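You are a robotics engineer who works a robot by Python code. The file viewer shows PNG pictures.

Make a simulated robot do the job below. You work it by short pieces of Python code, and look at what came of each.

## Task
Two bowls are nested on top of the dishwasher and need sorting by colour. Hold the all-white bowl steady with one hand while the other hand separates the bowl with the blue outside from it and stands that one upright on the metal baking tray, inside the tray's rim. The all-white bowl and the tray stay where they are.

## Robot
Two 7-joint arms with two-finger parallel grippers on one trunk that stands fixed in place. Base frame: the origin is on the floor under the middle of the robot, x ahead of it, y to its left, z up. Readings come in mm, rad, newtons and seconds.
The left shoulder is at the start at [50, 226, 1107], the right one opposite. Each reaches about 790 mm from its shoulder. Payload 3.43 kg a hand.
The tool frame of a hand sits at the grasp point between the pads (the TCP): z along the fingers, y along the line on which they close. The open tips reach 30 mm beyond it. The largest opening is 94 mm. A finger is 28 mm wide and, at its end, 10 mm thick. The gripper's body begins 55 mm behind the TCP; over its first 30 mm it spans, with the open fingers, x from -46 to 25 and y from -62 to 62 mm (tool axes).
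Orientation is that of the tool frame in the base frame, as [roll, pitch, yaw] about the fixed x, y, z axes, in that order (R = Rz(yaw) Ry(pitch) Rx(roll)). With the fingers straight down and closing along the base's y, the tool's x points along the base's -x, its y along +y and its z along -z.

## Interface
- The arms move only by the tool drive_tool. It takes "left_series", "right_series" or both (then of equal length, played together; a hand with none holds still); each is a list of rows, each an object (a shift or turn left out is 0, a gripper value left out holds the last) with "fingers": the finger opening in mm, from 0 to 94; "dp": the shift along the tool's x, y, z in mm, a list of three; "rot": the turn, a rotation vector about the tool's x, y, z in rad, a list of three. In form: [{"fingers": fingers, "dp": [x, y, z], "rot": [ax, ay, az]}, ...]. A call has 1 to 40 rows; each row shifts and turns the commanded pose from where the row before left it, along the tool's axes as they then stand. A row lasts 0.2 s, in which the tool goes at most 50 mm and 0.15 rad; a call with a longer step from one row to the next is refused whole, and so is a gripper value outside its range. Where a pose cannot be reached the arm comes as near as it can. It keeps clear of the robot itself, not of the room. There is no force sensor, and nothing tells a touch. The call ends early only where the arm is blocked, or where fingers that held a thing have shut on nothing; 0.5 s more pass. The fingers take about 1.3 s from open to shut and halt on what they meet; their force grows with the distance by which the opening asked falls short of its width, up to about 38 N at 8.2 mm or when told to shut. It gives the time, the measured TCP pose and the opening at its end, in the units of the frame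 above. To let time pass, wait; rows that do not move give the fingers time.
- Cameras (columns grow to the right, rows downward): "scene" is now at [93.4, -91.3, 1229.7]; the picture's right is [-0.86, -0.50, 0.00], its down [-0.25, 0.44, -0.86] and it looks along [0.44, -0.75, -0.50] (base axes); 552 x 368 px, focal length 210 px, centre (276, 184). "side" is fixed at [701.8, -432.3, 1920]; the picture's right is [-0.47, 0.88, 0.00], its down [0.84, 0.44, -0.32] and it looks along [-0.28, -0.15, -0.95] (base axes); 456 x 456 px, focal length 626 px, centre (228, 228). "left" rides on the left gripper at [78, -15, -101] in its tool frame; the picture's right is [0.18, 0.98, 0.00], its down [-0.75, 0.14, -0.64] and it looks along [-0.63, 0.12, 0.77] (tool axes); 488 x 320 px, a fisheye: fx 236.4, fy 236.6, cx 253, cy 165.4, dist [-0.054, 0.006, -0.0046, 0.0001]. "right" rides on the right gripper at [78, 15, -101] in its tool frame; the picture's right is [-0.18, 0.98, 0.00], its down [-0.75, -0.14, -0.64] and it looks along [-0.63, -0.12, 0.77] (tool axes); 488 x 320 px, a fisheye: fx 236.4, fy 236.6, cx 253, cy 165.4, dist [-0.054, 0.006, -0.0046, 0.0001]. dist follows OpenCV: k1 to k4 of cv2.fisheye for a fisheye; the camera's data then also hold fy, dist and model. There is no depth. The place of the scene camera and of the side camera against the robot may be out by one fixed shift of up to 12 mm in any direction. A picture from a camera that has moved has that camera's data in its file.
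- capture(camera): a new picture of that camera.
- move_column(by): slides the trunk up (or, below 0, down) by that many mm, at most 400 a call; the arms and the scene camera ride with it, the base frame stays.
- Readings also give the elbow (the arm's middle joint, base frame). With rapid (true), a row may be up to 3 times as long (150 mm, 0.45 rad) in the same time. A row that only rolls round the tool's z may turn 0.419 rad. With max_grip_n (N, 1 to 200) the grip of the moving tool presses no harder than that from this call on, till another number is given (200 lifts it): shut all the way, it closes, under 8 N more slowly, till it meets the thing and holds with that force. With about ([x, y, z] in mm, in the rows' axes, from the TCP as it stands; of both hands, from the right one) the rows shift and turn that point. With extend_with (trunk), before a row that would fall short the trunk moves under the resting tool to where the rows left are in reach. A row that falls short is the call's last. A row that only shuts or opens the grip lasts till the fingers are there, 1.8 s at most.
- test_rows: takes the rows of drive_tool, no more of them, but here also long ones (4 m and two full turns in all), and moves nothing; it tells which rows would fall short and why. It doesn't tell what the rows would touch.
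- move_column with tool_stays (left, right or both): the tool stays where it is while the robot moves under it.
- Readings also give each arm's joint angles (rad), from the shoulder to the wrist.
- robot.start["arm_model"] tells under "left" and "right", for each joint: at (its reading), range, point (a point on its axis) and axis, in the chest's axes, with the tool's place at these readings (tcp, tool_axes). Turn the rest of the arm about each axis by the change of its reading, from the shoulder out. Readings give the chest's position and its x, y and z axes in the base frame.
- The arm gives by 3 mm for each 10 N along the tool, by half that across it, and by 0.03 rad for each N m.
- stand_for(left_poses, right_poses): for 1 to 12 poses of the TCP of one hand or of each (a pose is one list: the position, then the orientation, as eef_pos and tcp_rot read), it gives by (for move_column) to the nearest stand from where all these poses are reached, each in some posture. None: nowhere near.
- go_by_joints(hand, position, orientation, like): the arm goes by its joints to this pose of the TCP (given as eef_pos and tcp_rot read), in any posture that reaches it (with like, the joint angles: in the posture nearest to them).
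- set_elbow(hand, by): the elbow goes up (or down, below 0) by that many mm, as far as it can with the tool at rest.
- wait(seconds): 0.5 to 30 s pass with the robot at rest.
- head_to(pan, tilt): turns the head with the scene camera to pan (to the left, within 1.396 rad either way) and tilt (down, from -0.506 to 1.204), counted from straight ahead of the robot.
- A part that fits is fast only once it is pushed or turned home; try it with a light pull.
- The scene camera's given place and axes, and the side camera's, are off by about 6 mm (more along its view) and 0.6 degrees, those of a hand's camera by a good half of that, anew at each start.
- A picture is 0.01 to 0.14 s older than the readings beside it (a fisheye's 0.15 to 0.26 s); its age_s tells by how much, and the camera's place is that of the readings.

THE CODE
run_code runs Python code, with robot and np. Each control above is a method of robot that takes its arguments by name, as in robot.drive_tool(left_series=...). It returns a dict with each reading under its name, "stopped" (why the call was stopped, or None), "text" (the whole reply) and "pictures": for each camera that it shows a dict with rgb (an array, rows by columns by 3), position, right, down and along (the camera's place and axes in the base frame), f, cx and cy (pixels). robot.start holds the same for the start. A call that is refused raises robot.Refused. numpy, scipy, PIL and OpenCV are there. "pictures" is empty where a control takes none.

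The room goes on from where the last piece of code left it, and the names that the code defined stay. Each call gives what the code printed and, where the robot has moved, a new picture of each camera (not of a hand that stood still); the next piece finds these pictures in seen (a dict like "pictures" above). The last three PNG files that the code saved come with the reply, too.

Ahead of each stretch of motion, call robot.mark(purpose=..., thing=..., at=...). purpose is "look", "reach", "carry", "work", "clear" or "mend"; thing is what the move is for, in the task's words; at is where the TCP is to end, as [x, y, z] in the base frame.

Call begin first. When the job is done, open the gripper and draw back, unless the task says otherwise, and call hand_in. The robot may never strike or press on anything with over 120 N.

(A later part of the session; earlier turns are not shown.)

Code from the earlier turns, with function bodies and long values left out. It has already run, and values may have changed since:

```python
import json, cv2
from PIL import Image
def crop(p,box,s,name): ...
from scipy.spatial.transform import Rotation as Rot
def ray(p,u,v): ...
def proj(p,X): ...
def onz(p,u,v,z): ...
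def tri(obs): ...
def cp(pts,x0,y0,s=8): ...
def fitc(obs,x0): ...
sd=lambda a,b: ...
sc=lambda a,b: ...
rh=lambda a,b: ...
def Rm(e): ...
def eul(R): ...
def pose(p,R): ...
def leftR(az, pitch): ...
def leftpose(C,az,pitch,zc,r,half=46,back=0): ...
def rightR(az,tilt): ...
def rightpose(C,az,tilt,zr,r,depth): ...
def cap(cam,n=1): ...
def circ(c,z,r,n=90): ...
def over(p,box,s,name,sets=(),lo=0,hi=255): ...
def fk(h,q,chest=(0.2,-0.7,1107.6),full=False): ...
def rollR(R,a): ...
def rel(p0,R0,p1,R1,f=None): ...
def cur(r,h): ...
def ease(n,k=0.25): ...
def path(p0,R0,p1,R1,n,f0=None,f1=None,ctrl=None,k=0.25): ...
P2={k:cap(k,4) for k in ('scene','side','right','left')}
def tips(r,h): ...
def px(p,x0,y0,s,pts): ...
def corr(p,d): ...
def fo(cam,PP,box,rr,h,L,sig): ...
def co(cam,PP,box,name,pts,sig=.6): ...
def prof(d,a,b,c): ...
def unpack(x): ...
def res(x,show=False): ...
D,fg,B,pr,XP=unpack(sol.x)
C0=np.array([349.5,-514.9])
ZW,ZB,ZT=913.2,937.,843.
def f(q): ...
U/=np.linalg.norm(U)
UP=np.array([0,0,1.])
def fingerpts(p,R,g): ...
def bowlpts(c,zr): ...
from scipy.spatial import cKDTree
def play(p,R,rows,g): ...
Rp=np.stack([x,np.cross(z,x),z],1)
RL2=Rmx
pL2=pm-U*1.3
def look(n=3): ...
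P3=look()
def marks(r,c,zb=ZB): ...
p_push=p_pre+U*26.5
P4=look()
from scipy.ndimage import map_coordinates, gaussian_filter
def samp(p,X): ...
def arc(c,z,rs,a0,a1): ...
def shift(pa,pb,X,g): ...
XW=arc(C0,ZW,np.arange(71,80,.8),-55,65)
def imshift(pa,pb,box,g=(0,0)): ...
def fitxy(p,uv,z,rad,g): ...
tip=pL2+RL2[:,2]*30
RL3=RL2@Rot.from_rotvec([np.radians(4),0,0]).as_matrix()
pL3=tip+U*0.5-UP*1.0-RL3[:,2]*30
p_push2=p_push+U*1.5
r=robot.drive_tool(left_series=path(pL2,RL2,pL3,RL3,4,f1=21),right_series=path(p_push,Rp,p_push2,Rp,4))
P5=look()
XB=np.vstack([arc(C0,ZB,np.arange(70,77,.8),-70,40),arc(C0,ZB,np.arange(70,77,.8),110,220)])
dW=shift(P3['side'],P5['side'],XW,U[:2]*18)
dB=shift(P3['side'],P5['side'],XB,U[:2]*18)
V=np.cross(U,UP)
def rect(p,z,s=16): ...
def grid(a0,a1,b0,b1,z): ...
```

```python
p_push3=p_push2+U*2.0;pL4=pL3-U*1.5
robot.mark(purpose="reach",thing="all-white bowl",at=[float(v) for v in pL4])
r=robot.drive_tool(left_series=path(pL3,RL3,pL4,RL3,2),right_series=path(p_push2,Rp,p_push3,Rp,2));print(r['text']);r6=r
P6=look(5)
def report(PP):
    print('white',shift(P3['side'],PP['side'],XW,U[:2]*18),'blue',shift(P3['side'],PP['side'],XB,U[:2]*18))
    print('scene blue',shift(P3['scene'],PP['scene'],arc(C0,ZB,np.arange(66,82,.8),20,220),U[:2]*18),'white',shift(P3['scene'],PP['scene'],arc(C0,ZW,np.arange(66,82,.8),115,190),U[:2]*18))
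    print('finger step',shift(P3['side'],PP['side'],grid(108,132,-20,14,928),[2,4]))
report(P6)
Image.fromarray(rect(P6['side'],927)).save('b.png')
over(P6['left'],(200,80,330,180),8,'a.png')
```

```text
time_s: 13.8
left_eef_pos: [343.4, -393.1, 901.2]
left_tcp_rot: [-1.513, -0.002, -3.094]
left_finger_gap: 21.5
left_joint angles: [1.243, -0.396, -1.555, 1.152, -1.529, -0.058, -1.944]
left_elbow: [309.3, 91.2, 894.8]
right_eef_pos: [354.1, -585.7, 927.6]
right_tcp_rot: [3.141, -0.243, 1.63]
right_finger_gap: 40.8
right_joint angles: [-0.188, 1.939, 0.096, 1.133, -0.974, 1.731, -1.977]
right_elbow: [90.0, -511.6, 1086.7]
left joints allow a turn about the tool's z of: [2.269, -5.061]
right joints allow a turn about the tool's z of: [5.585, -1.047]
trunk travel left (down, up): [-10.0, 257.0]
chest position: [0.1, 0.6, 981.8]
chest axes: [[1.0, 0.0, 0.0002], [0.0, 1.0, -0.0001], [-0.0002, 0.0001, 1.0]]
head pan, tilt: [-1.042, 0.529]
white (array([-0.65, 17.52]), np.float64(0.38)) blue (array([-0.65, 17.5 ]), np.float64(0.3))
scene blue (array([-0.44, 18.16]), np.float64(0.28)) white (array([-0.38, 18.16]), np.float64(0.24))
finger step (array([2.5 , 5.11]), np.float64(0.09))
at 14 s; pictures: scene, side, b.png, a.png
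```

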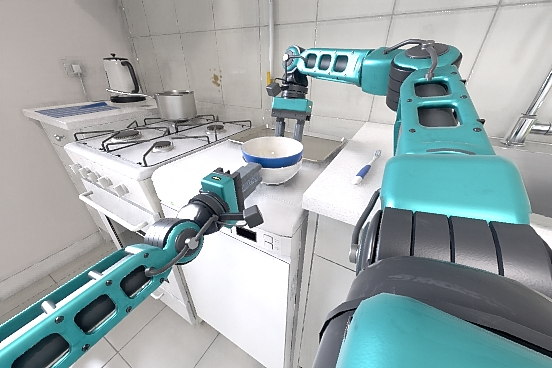

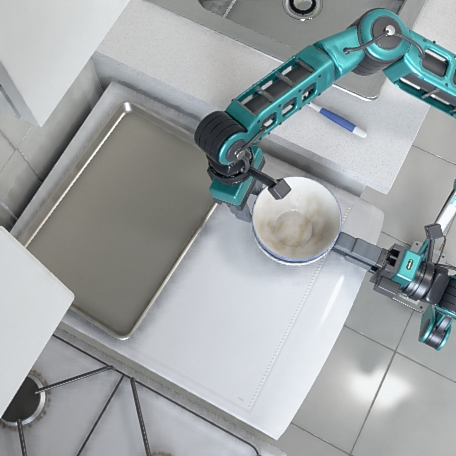

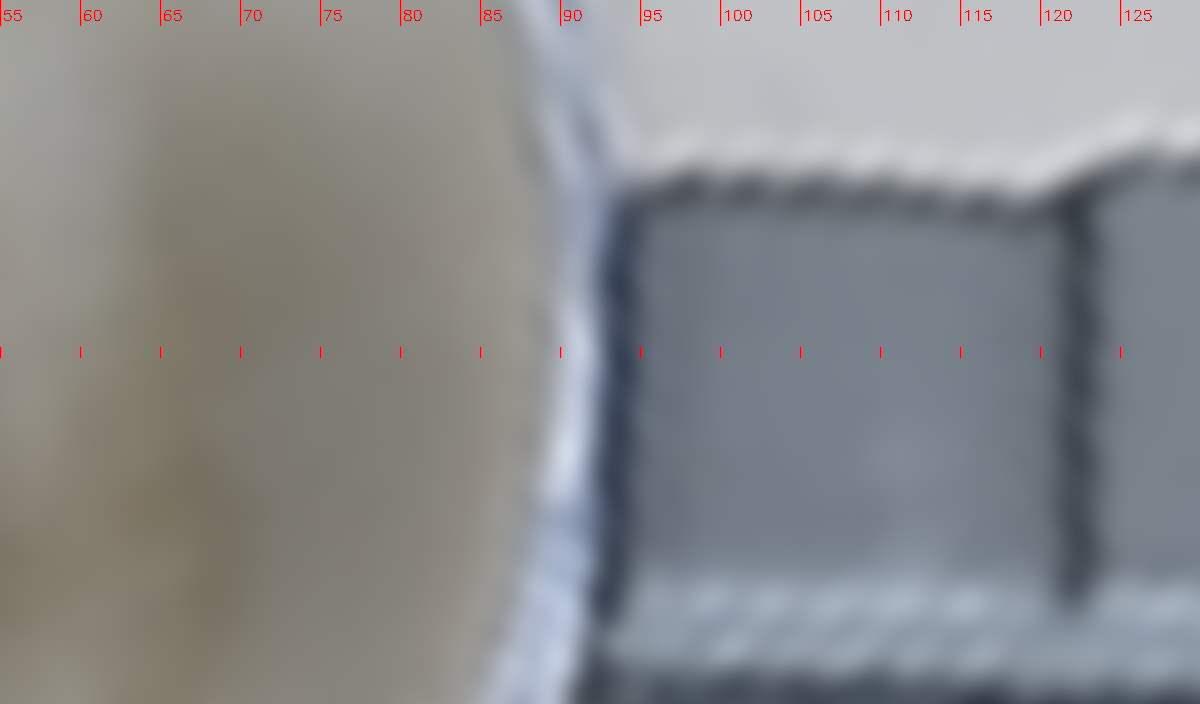

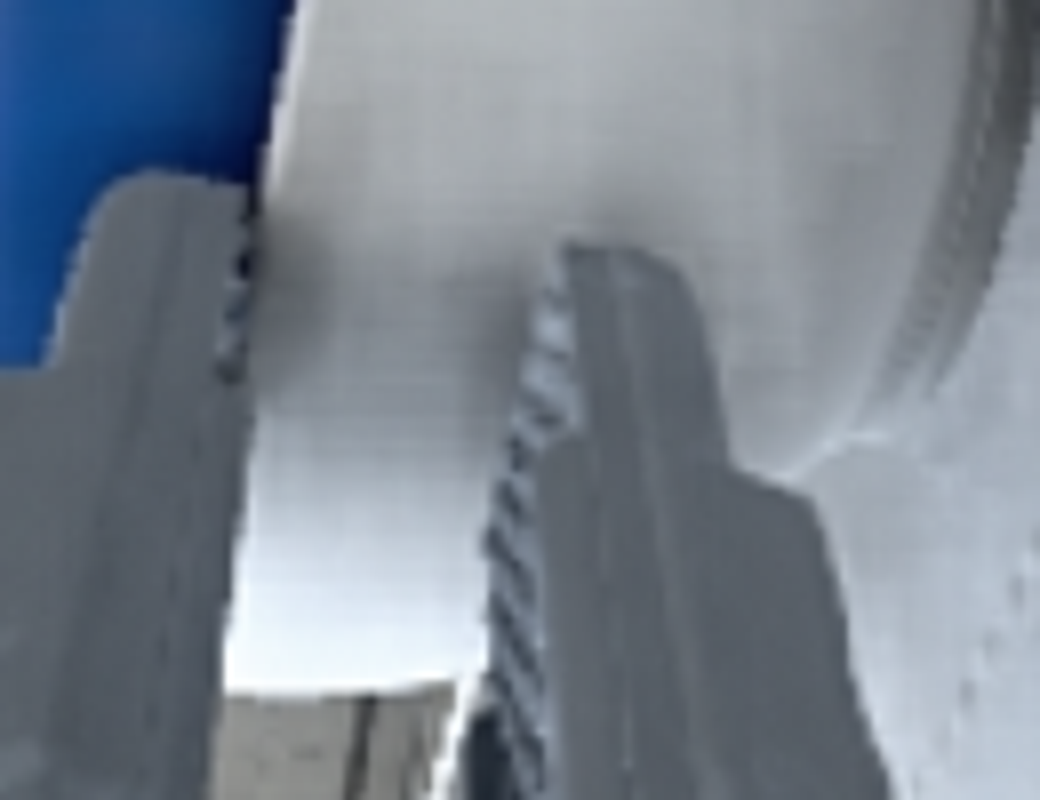

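```python
robot.mark(purpose="work",thing="all-white bowl (hold steady)",at=[float(v) for v in pL4])
r=robot.drive_tool(left_series=[{'fingers':15},{},{}],max_grip_n=8);print(r['text']);r7=r
P7=look(5);report(P7)
Image.fromarray(rect(P7['side'],927)).save('b.png')
over(P7['left'],(200,80,330,180),8,'a.png')
over(P7['scene'],(215,120,320,205),10,'c.png')
```

```text
time_s: 14.9
left_eef_pos: [345.8, -393.4, 898.5]
left_tcp_rot: [-1.515, 0.002, -3.091]
left_finger_gap: 15.5
left_joint angles: [1.244, -0.394, -1.559, 1.148, -1.543, -0.056, -1.932]
left_elbow: [309.3, 91.2, 894.8]
right_eef_pos: [353.9, -588.0, 927.4]
right_tcp_rot: [3.141, -0.245, 1.628]
right_finger_gap: 40.8
right_joint angles: [-0.187, 1.937, 0.096, 1.134, -0.974, 1.73, -1.974]
right_elbow: [89.3, -506.8, 1091.1]
left joints allow a turn about the tool's z of: [2.269, -5.061]
trunk travel left (down, up): [-10.0, 257.0]
chest position: [0.4, 0.3, 982.1]
chest axes: [[1.0, 0.0, -0.0002], [0.0, 1.0, 0.0003], [0.0002, -0.0003, 1.0]]
head pan, tilt: [-1.042, 0.529]
white (array([ 0.25, 17.64]), np.float64(0.38)) blue (array([ 0.41, 17.52]), np.float64(0.31))
scene blue (array([-0.04, 18.46]), np.float64(0.26)) white (array([-0.02, 18.24]), np.float64(0.25))
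finger step (array([5.36, 4.54]), np.float64(0.07))
at 15 s; pictures: scene, left, side, b.png, a.png, c.png
```

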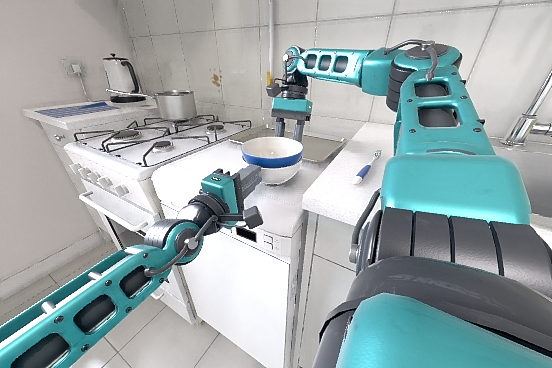

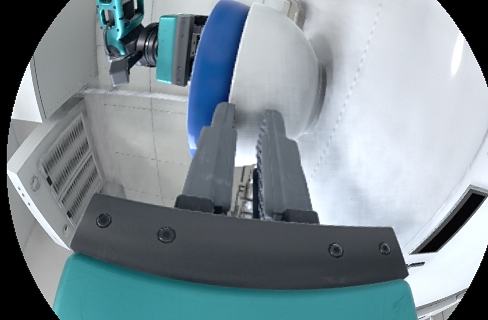

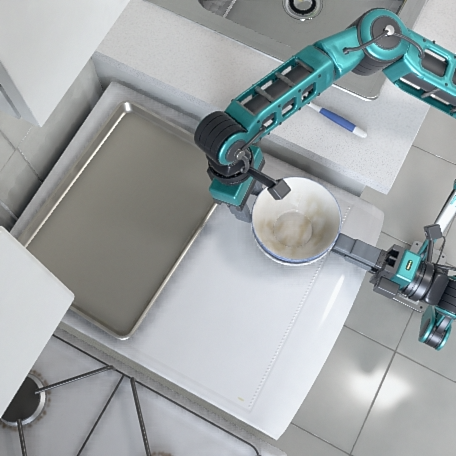

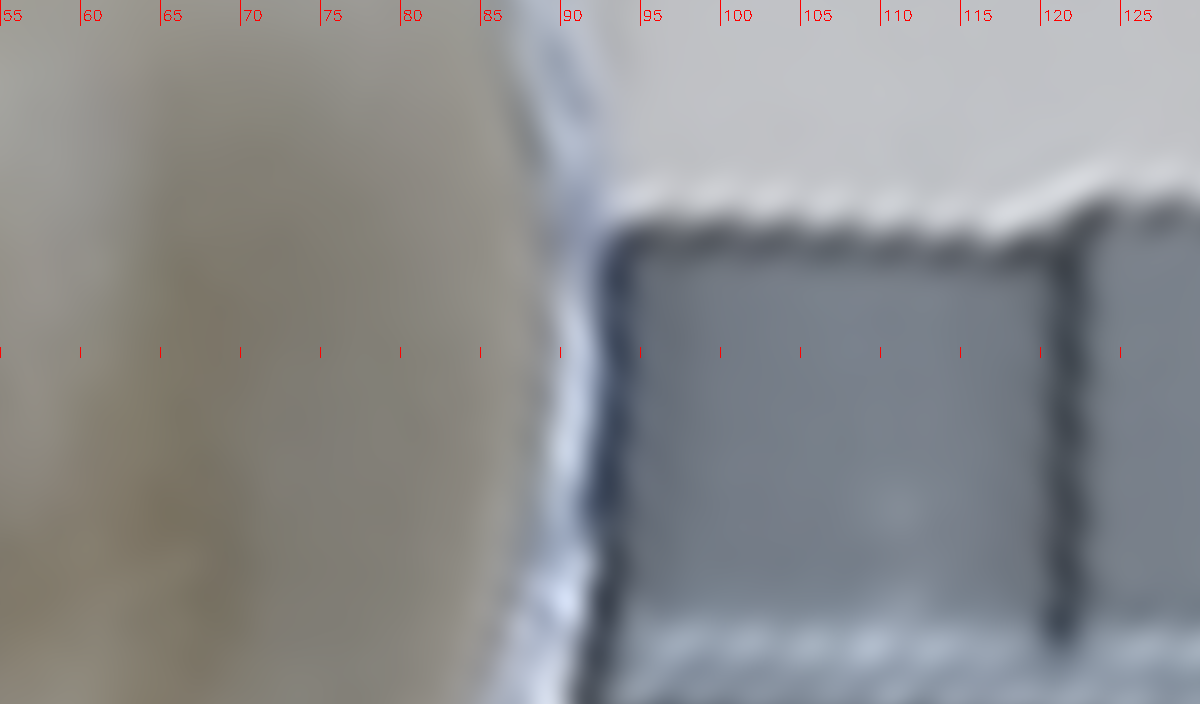

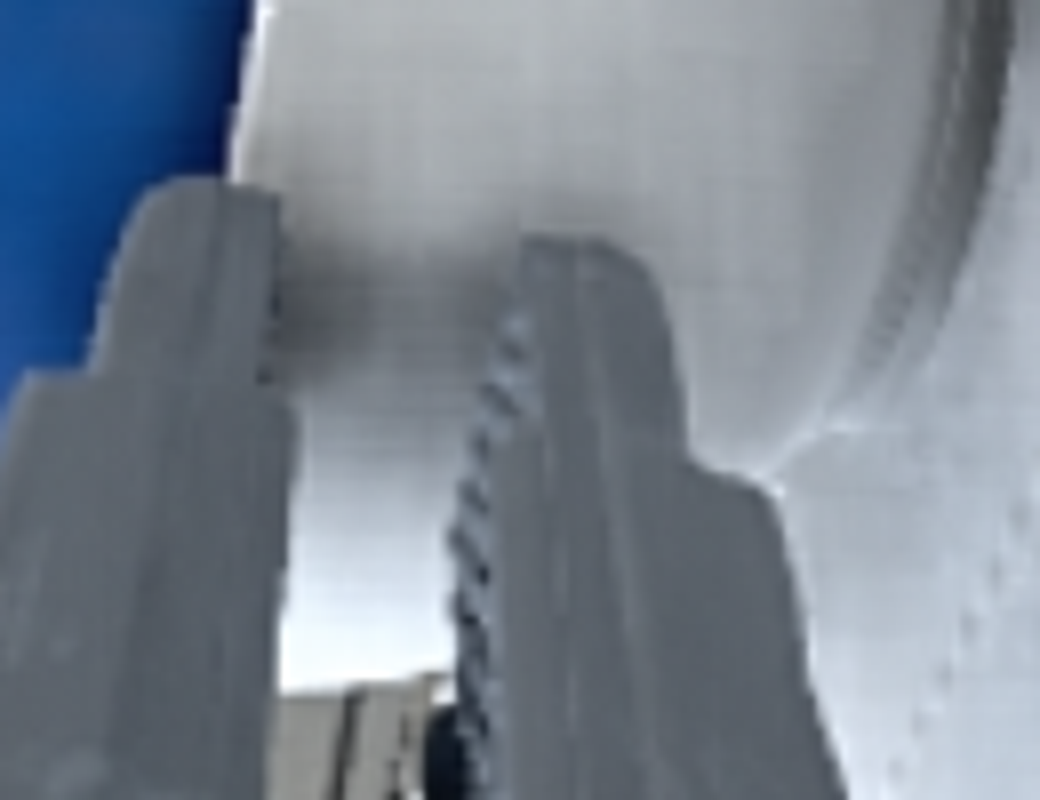

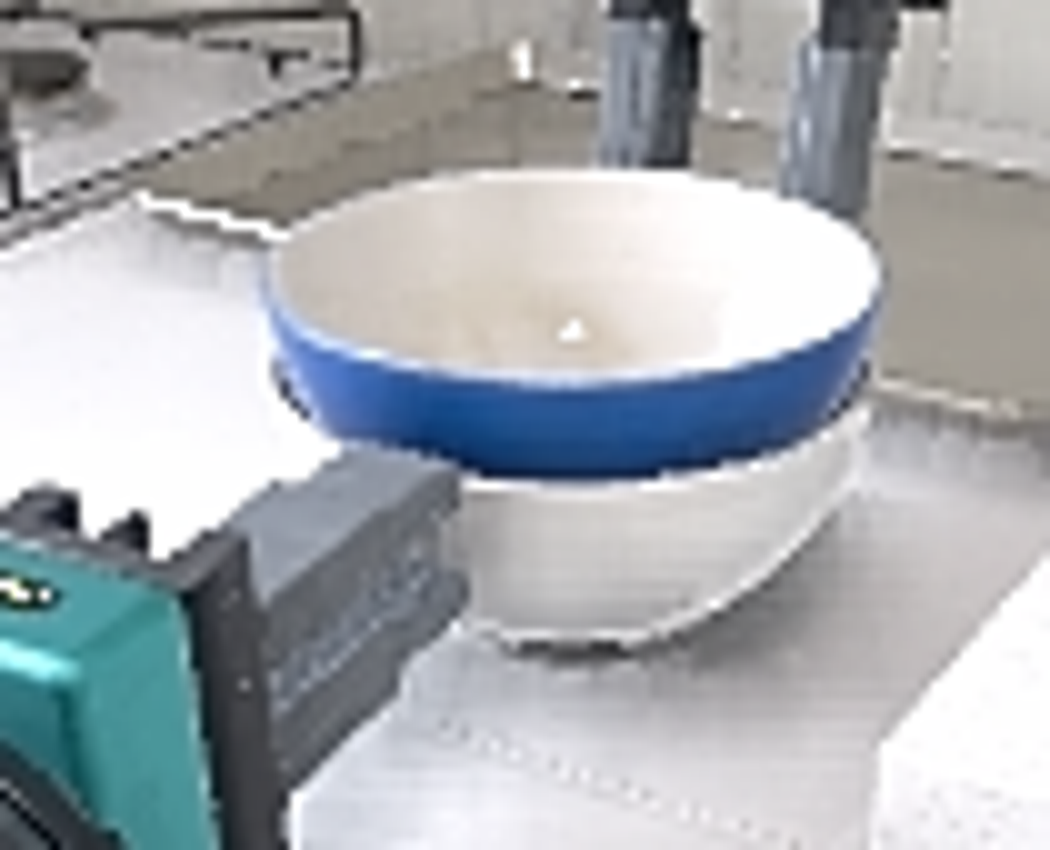

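```python
RL5=RL2@Rot.from_rotvec([np.radians(-1.0),0,0]).as_matrix()
tip5=tip.copy();tip5[2]=902.3
pL5=tip5-RL5[:,2]*30
rowsL=path(pL4,RL3,pL5,RL5,5,f1=28)
print(robot.test_rows(left_series=rowsL)['text'])
robot.mark(purpose="mend",thing="all-white bowl (hold steady)",at=[float(v) for v in pL5])
r=robot.drive_tool(left_series=rowsL);print(r['text']);r8=r
P8=look(5);report(P8);print(pL5,eul(RL5))
Image.fromarray(rect(P8['side'],927)).save('b.png')
over(P8['left'],(200,80,330,180),8,'a.png')
```

```text
every row is in reach
time_s: 16.3
left_eef_pos: [343.0, -392.0, 904.7]
left_tcp_rot: [-1.585, 0.0, -3.086]
left_finger_gap: 26.8
left_joint angles: [1.445, -0.401, -1.707, 1.173, -1.068, -0.131, -2.142]
left_elbow: [318.6, 88.0, 944.2]
right_eef_pos: [354.9, -585.5, 929.4]
right_tcp_rot: [3.14, -0.248, 1.631]
right_finger_gap: 40.9
right_joint angles: [-0.188, 1.939, 0.098, 1.134, -0.97, 1.733, -1.976]
right_elbow: [90.8, -509.8, 1090.3]
left joints allow a turn about the tool's z of: [0.873, -6.283]
trunk travel left (down, up): [-10.0, 257.0]
chest position: [0.0, 0.9, 982.2]
chest axes: [[1.0, 0.0, 0.0004], [0.0, 1.0, -0.0006], [-0.0004, 0.0006, 1.0]]
head pan, tilt: [-1.042, 0.529]
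white (array([-0.36, 19.52]), np.float64(0.51)) blue (array([-0.38, 19.44]), np.float64(0.33))
scene blue (array([-0.36, 21.13]), np.float64(0.32)) white (array([ 0.46, 21.75]), np.float64(0.31))
finger step (array([0.4, 3.5]), np.float64(0.08))
[ 342.34685398 -395.85422552  902.87217518] [-1.58986999e+00  1.15617878e-07 -3.09475720e+00]
at 16 s; pictures: scene, left, side, b.png, a.png
```

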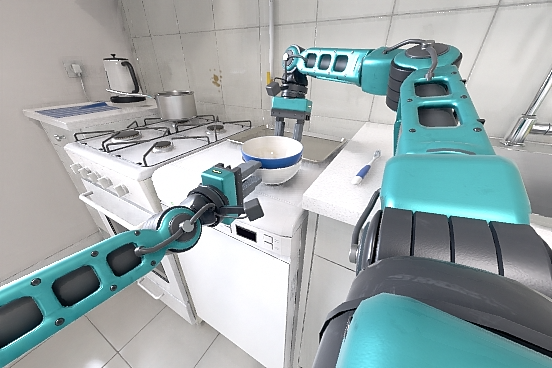

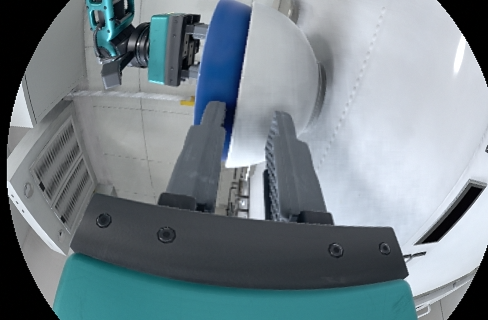

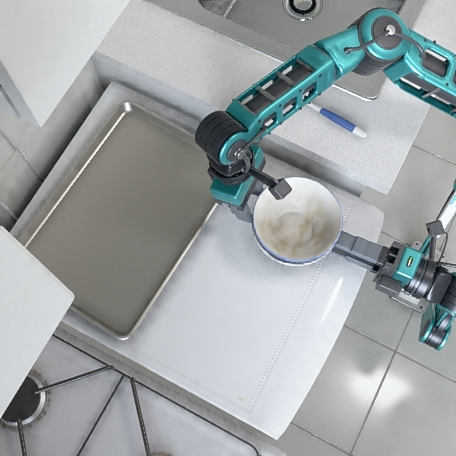

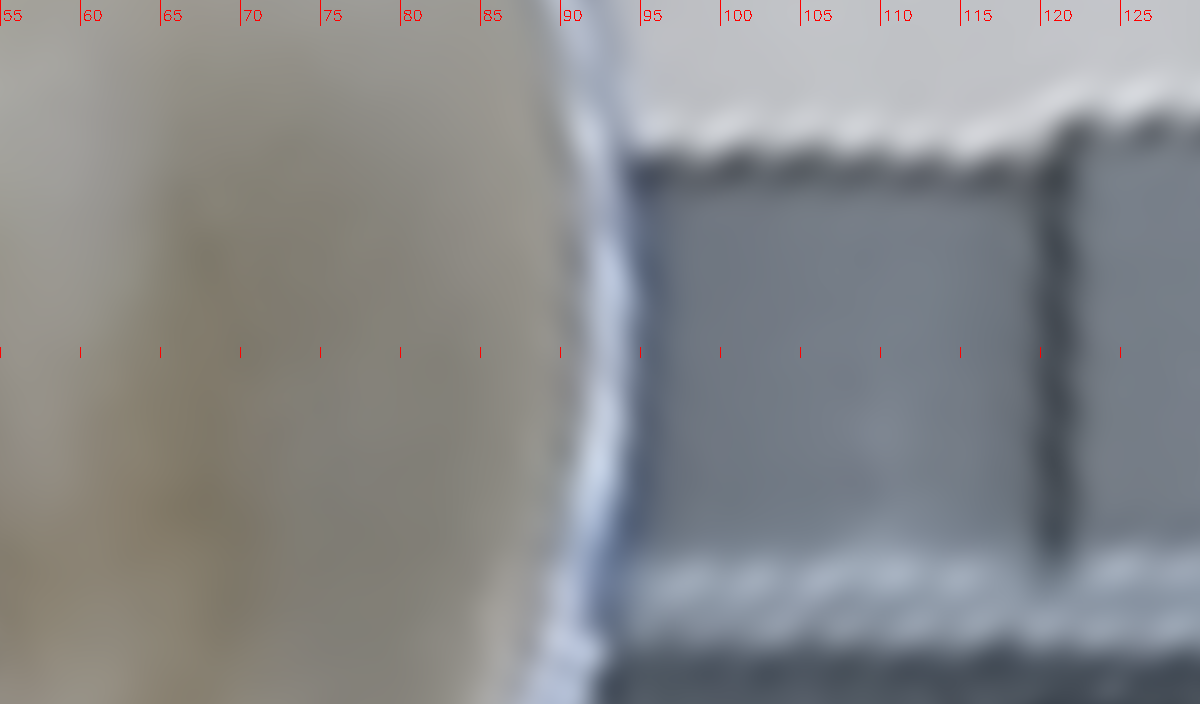

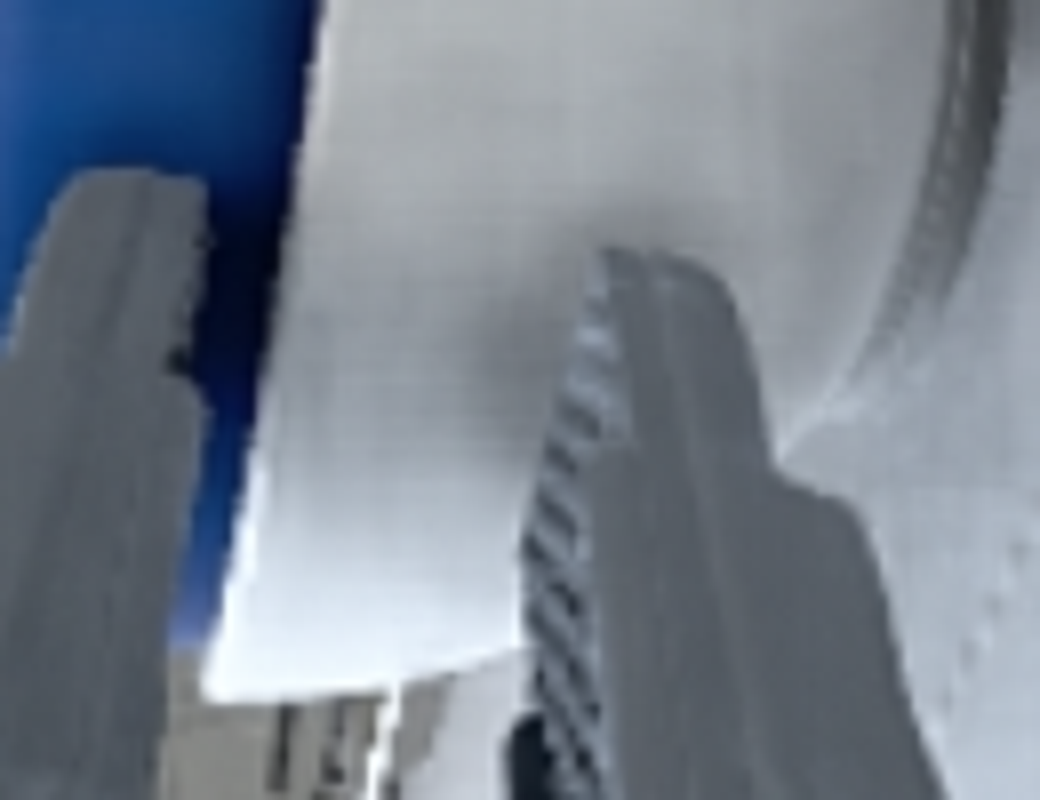

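```python
robot.mark(purpose="work",thing="all-white bowl (hold steady)",at=[float(v) for v in pL5])
r=robot.drive_tool(left_series=[{'fingers':17},{},{}],max_grip_n=8);print(r['text']);r9=r
P9=look(5);report(P9)
Image.fromarray(rect(P9['side'],927)).save('b.png')
over(P9['left'],(200,80,330,180),8,'a.png')
over(P9['scene'],(215,120,320,205),10,'c.png')
```

```text
time_s: 21.9
left_eef_pos: [344.7, -392.3, 903.3]
left_tcp_rot: [-1.586, 0.004, -3.093]
left_finger_gap: 22.9
left_joint angles: [1.429, -0.4, -1.693, 1.171, -1.091, -0.113, -2.143]
left_elbow: [318.5, 89.0, 940.8]
right_eef_pos: [354.9, -585.4, 928.9]
right_tcp_rot: [3.14, -0.248, 1.631]
right_finger_gap: 40.9
right_joint angles: [-0.19, 1.939, 0.098, 1.134, -0.97, 1.733, -1.976]
right_elbow: [92.5, -508.6, 1088.8]
left joints allow a turn about the tool's z of: [0.873, -6.283]
trunk travel left (down, up): [-10.0, 257.0]
chest position: [0.1, 0.8, 982.2]
chest axes: [[1.0, 0.0, 0.0002], [0.0, 1.0, -0.0004], [-0.0002, 0.0004, 1.0]]
head pan, tilt: [-1.042, 0.529]
white (array([-0.42, 19.56]), np.float64(0.53)) blue (array([-0.42, 19.51]), np.float64(0.35))
scene blue (array([ 0.  , 21.02]), np.float64(0.32)) white (array([ 0.15, 20.96]), np.float64(0.32))
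finger step (array([1.56, 3.47]), np.float64(0.08))
at 22 s; pictures: scene, left, side, b.png, a.png, c.png
```

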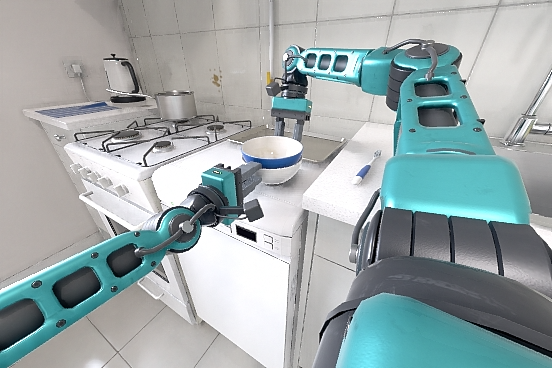

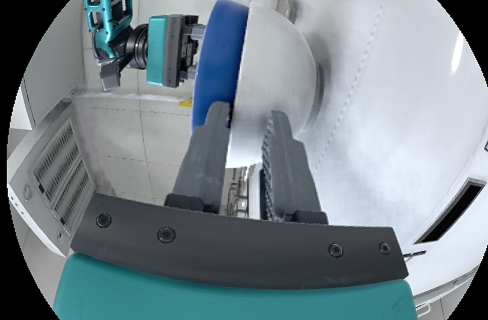

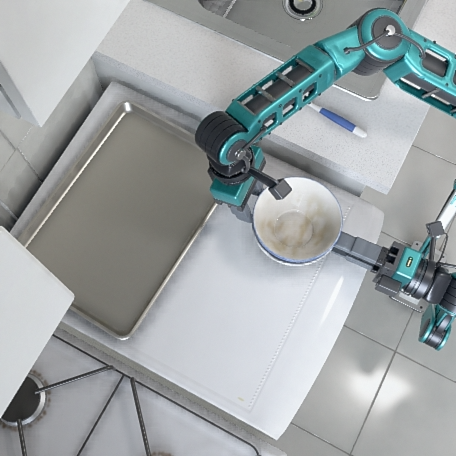

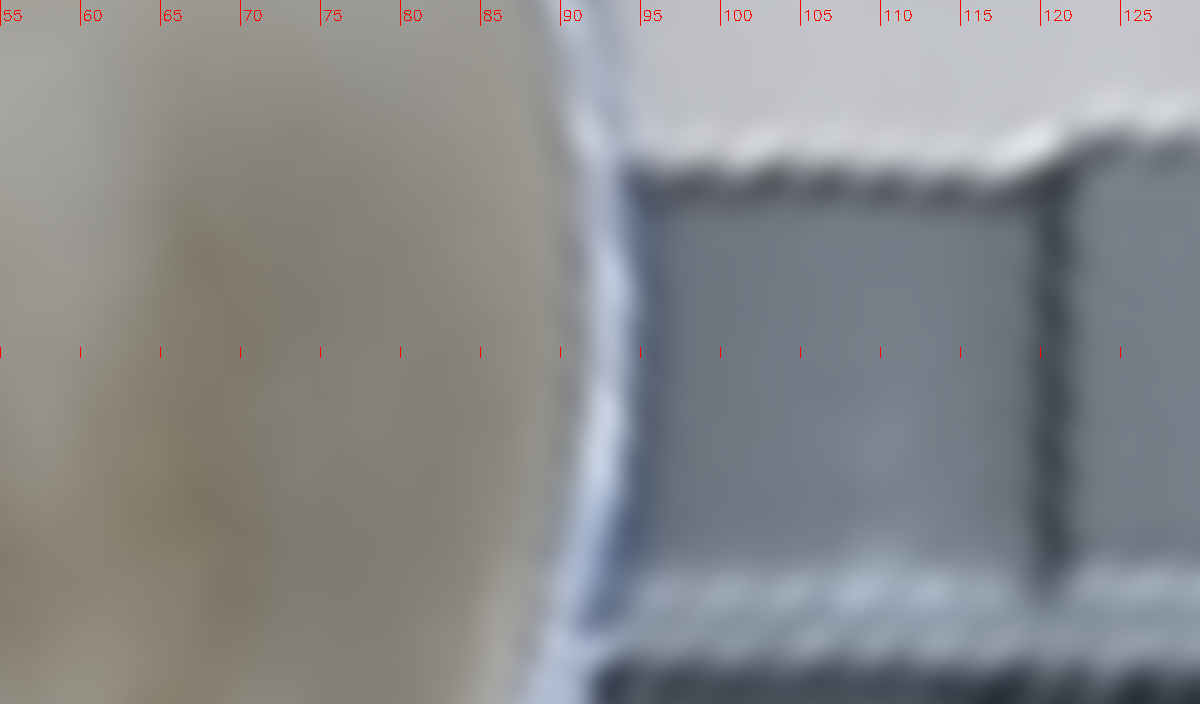

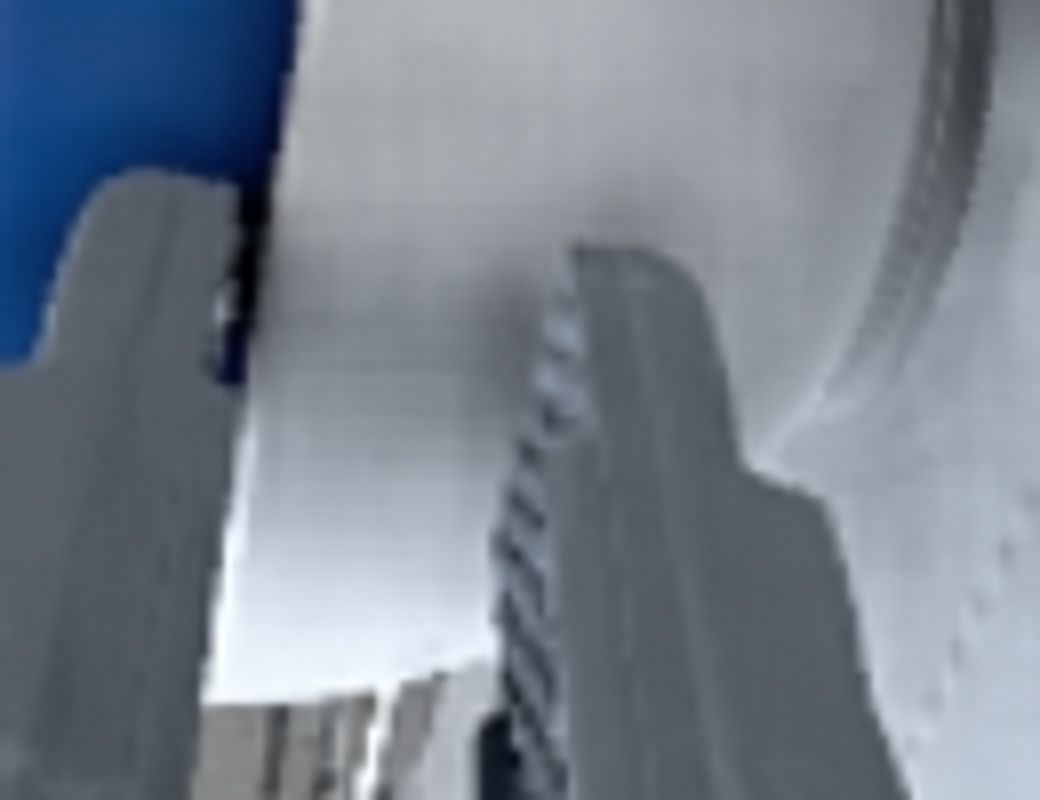

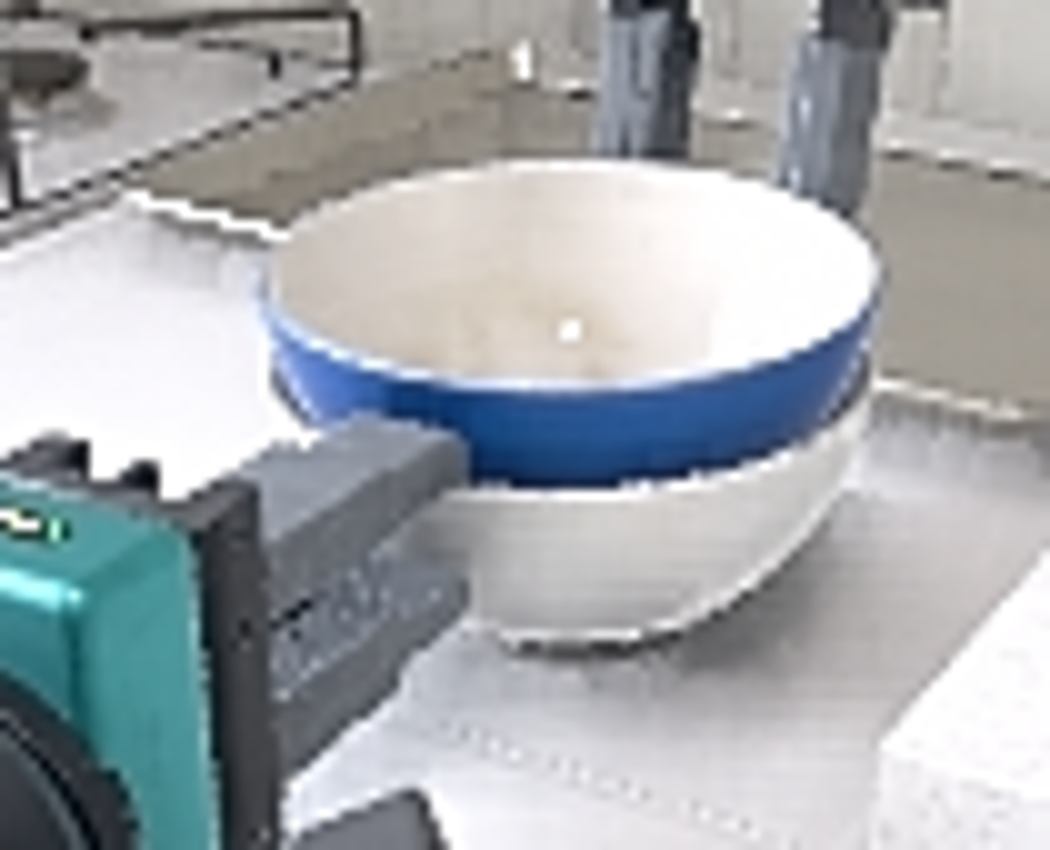

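```python
C1=C0+U[:2]*17
pg,Rg=rightpose(C1,135,12,ZB,73,16);Rg=rollR(Rg,180);pR2=pg-Rg[:,2]*32
rowsR=path(p_push3,Rp,pR2,Rg,15,ctrl=[p_push3-U*28+UP*8,p_push3-U*20+UP*115,pR2+UP*28])
tree=cKDTree(np.vstack([bowlpts(C1,ZW),bowlpts(C1,ZB)]))
cl=[(p.round().tolist(),float(tree.query(fingerpts(p,R,g))[0].min().round(1))) for p,R,g in play(p_push3,Rp,rowsR,40)]
for c in cl:print(c)
t=robot.test_rows(right_series=rowsR)['text'];print(t)
if 'every row' in t and min(c[1] for c in cl[3:])>6:
    robot.mark(purpose="reach",thing="bowl with the blue outside",at=[float(v) for v in pg])
    r=robot.drive_tool(right_series=rowsR);print(r['text']);r10=r
    P10=look(5);report(P10)
    over(P10['left'],(200,80,330,180),8,'a.png')
    over(P10['right'],(180,0,340,140),7,'b.png')
    over(P10['right'],(150,0,450,220),4,'c.png',marks(r,C1))
```

```text
([354.0, -584.0, 929.0], 1.0)
([354.0, -587.0, 931.0], 1.2)
([354.0, -592.0, 938.0], 1.3)
([353.0, -593.0, 950.0], 3.0)
([350.0, -589.0, 965.0], 0.7)
([345.0, -579.0, 980.0], 11.8)
([339.0, -563.0, 992.0], 22.0)
([330.0, -541.0, 1001.0], 31.5)
([320.0, -516.0, 1006.0], 36.7)
([310.0, -490.0, 1005.0], 34.3)
([301.0, -467.0, 1001.0], 30.4)
([294.0, -449.0, 994.0], 27.1)
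([291.0, -442.0, 987.0], 26.4)
([290.0, -440.0, 983.0], 25.3)
([290.0, -440.0, 982.0], 24.4)
every row is in reach
at 22 s; pictures: scene, side
```

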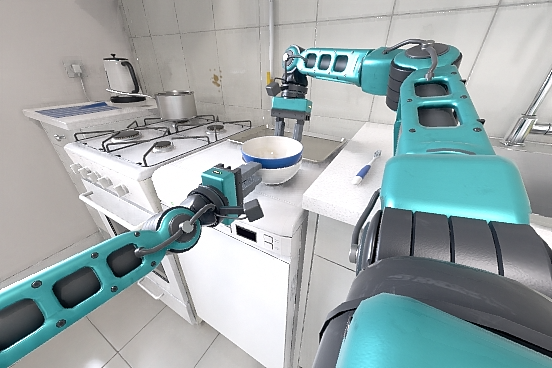

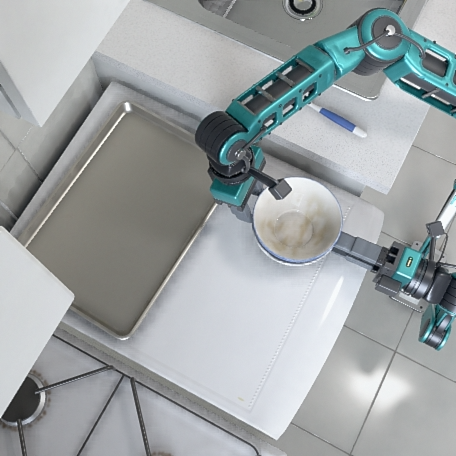

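```python
rowsR=path(p_push3,Rp,pR2,Rg,17,ctrl=[p_push3-U*40+UP*0,p_push3-U*42+UP*70,p_push3-U*5+UP*112,pR2+UP*25])
cl=[(p.round().tolist(),float(tree.query(fingerpts(p,R,g))[0].min().round(1))) for p,R,g in play(p_push3,Rp,rowsR,40)]
print(cl)
t=robot.test_rows(right_series=rowsR)['text'];print(t)
if 'every row' in t and min(c[1] for c in cl[3:])>8:
    robot.mark(purpose="reach",thing="bowl with the blue outside",at=[float(v) for v in pg])
    r=robot.drive_tool(right_series=rowsR);print(r['text']);r10=r
    P10=look(5);report(P10)
    over(P10['left'],(200,80,330,180),8,'a.png')
    over(P10['right'],(180,0,340,140),7,'b.png')
    over(P10['right'],(150,0,450,220),4,'c.png',marks(r,C1))
```

```text
[([354.0, -584.0, 929.0], 0.8), ([354.0, -590.0, 929.0], 0.5), ([354.0, -597.0, 933.0], 5.2), ([355.0, -604.0, 941.0], 10.5), ([354.0, -608.0, 954.0], 15.1), ([353.0, -606.0, 968.0], 11.6), ([350.0, -599.0, 982.0], 16.3), ([346.0, -585.0, 994.0], 26.0), ([339.0, -567.0, 1003.0], 32.9), ([331.0, -543.0, 1009.0], 38.5), ([321.0, -517.0, 1010.0], 40.6), ([310.0, -489.0, 1007.0], 35.3), ([300.0, -464.0, 1000.0], 29.5), ([294.0, -448.0, 992.0], 26.2), ([291.0, -441.0, 987.0], 26.0), ([290.0, -440.0, 983.0], 25.2), ([290.0, -440.0, 982.0], 24.4)]
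every row is in reach
time_s: 25.8
left_eef_pos: [342.8, -394.5, 907.7]
left_tcp_rot: [-1.577, -0.002, -3.092]
left_finger_gap: 18.9
left_joint angles: [1.426, -0.408, -1.688, 1.162, -1.093, -0.117, -2.142]
left_elbow: [316.4, 84.4, 940.6]
right_eef_pos: [292.0, -438.8, 981.7]
right_tcp_rot: [2.927, 0.0, 0.789]
right_finger_gap: 40.6
right_joint angles: [0.522, 2.265, -0.272, 2.084, -1.07, 1.447, -0.548]
right_elbow: [-31.0, -463.6, 1158.8]
right joints allow a turn about the tool's z of: [3.665, -2.618]
trunk travel left (down, up): [-10.0, 257.0]
chest position: [0.0, 1.0, 982.2]
chest axes: [[1.0, 0.0, 0.0004], [0.0, 1.0, -0.0007], [-0.0004, 0.0007, 1.0]]
head pan, tilt: [-1.042, 0.529]
white (array([ 0.44, 16.27]), np.float64(0.36)) blue (array([ 1.05, 16.24]), np.float64(0.8))
scene blue (array([-0.57, 18.2 ]), np.float64(0.79)) white (array([-2.02, 14.83]), np.float64(0.29))
finger step (array([0.8 , 1.35]), np.float64(0.09))
at 26 s; pictures: scene, right, left, side, a.png, b.png, c.png
```

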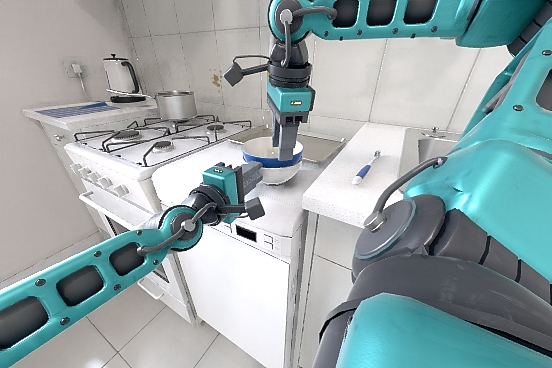

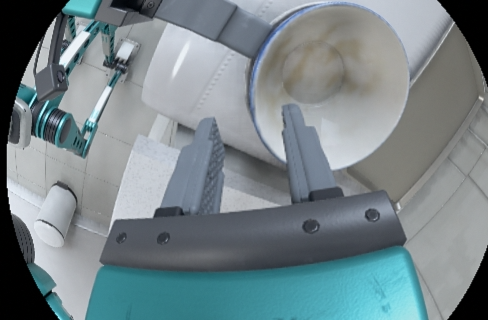

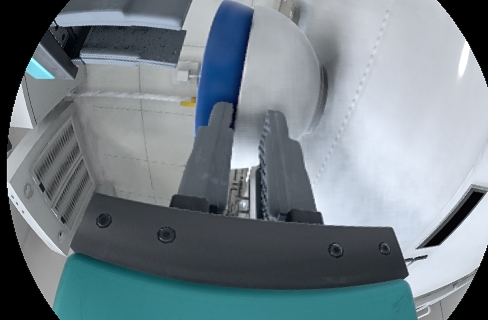

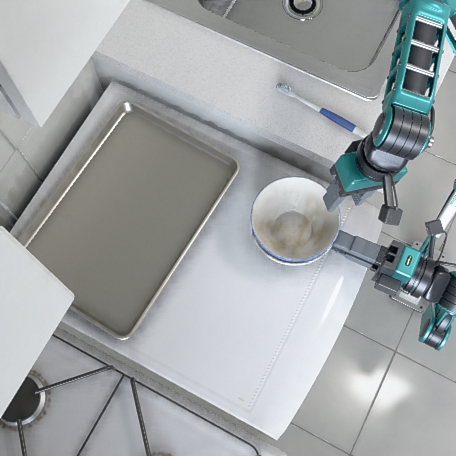

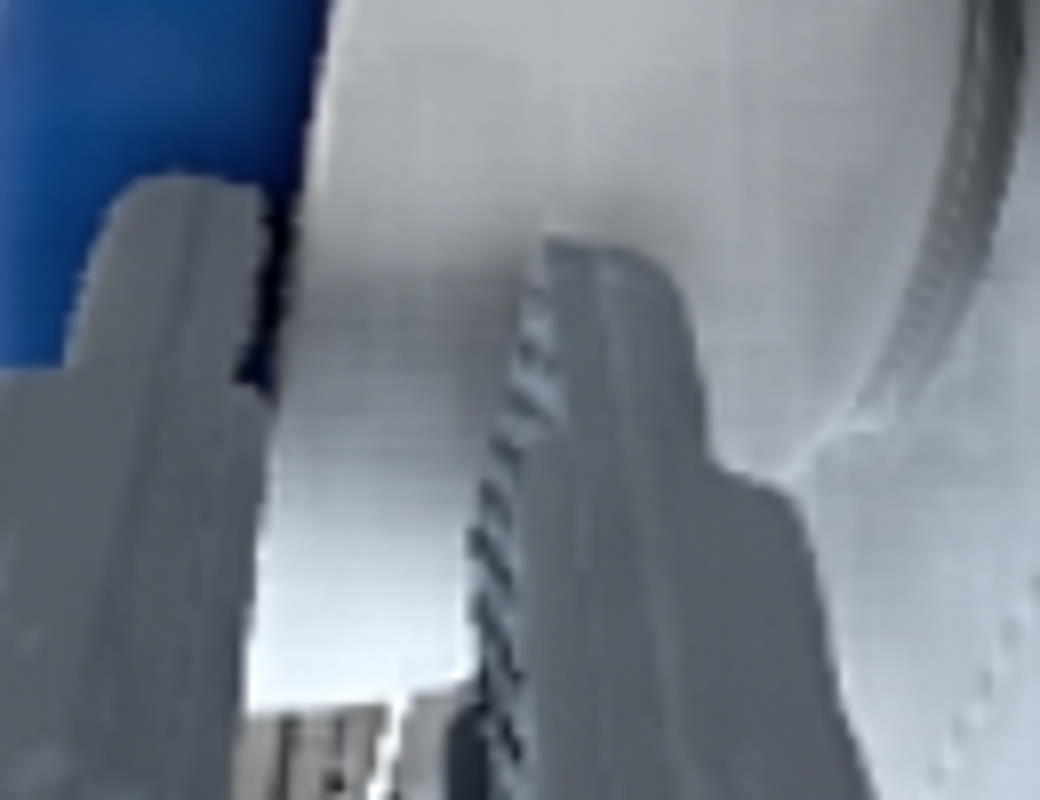

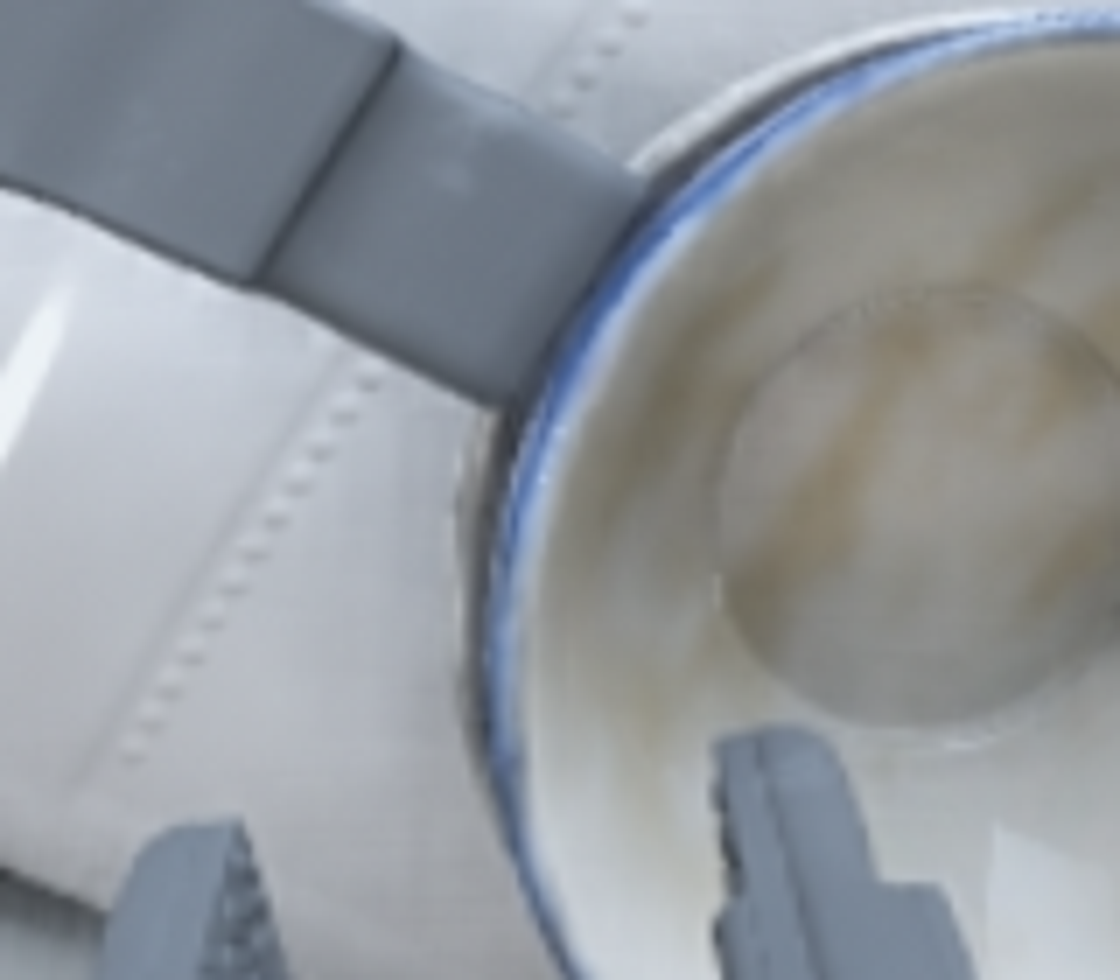

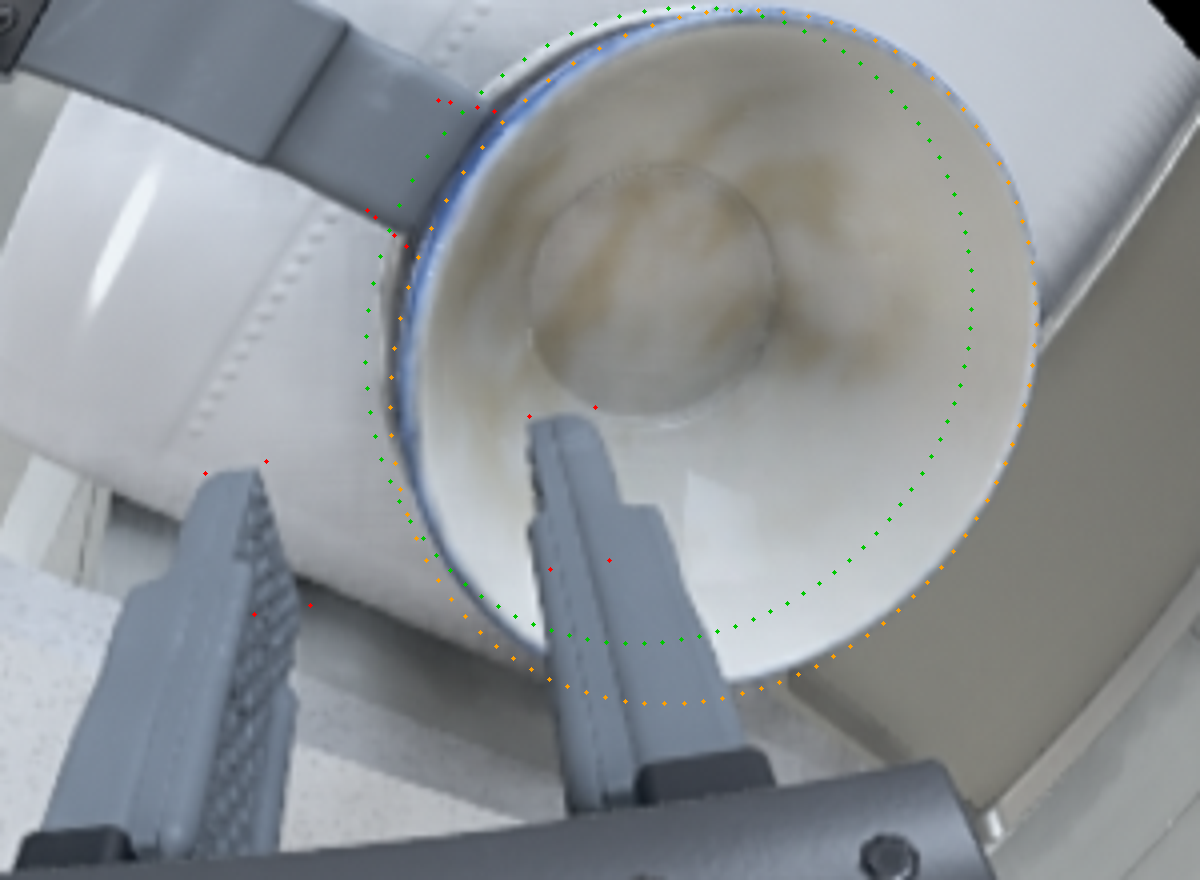

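```python
uv=px(P10['right'],150,0,4,[(545,654),(480,603),(438,548),(730,684),(830,652),(930,571),(1002,470),(1039,340),(1026,200),(972,99),(890,37),(780,6)])
print(fitxy(P10['right'],uv,ZB,74.6,C1),fitxy(P10['right'],uv,ZB,75,C1))
uv2=px(P2['right'],185,0,5,[(900,22),(980,83),(1050,175),(1088,290),(1094,400),(1072,520),(1010,625),(930,710),(830,765),(740,788),(480,735),(420,668),(378,590)])
print(fitxy(corr(P2['right'],D['right']),uv2,ZB,74.6,C0))
print('cmd',pR2,eul(Rg),'cam now',seen['right']['position'],'cam from cmd',pR2+Rg@np.array([78,15,-101]))
over(P10['left'],(100,0,350,190),4,'a.png',marks(r10,C0+[0,16.2]))
over(P10['scene'],(215,110,320,195),10,'b.png',marks(r10,C0+[0,16.2]))
over(P10['side'],(240,165,370,275),8,'c.png',marks(r10,C0+[0,16.2]))
```

```text
(array([ 352. , -497.6]), np.float64(0.62)) (array([ 351.9, -497.4]), np.float64(0.65))
(array([ 349.5, -516.4]), np.float64(1.06))
cmd [ 290.09884386 -439.54908542  981.99478963] [2.93215314e+00 2.22044605e-16 7.85398163e-01] cam now [ 339.8 -378.4 1083.5] cam from cmd [ 340.7794024  -379.9209861  1083.90637267]
at 26 s; pictures: a.png, b.png, c.png
```

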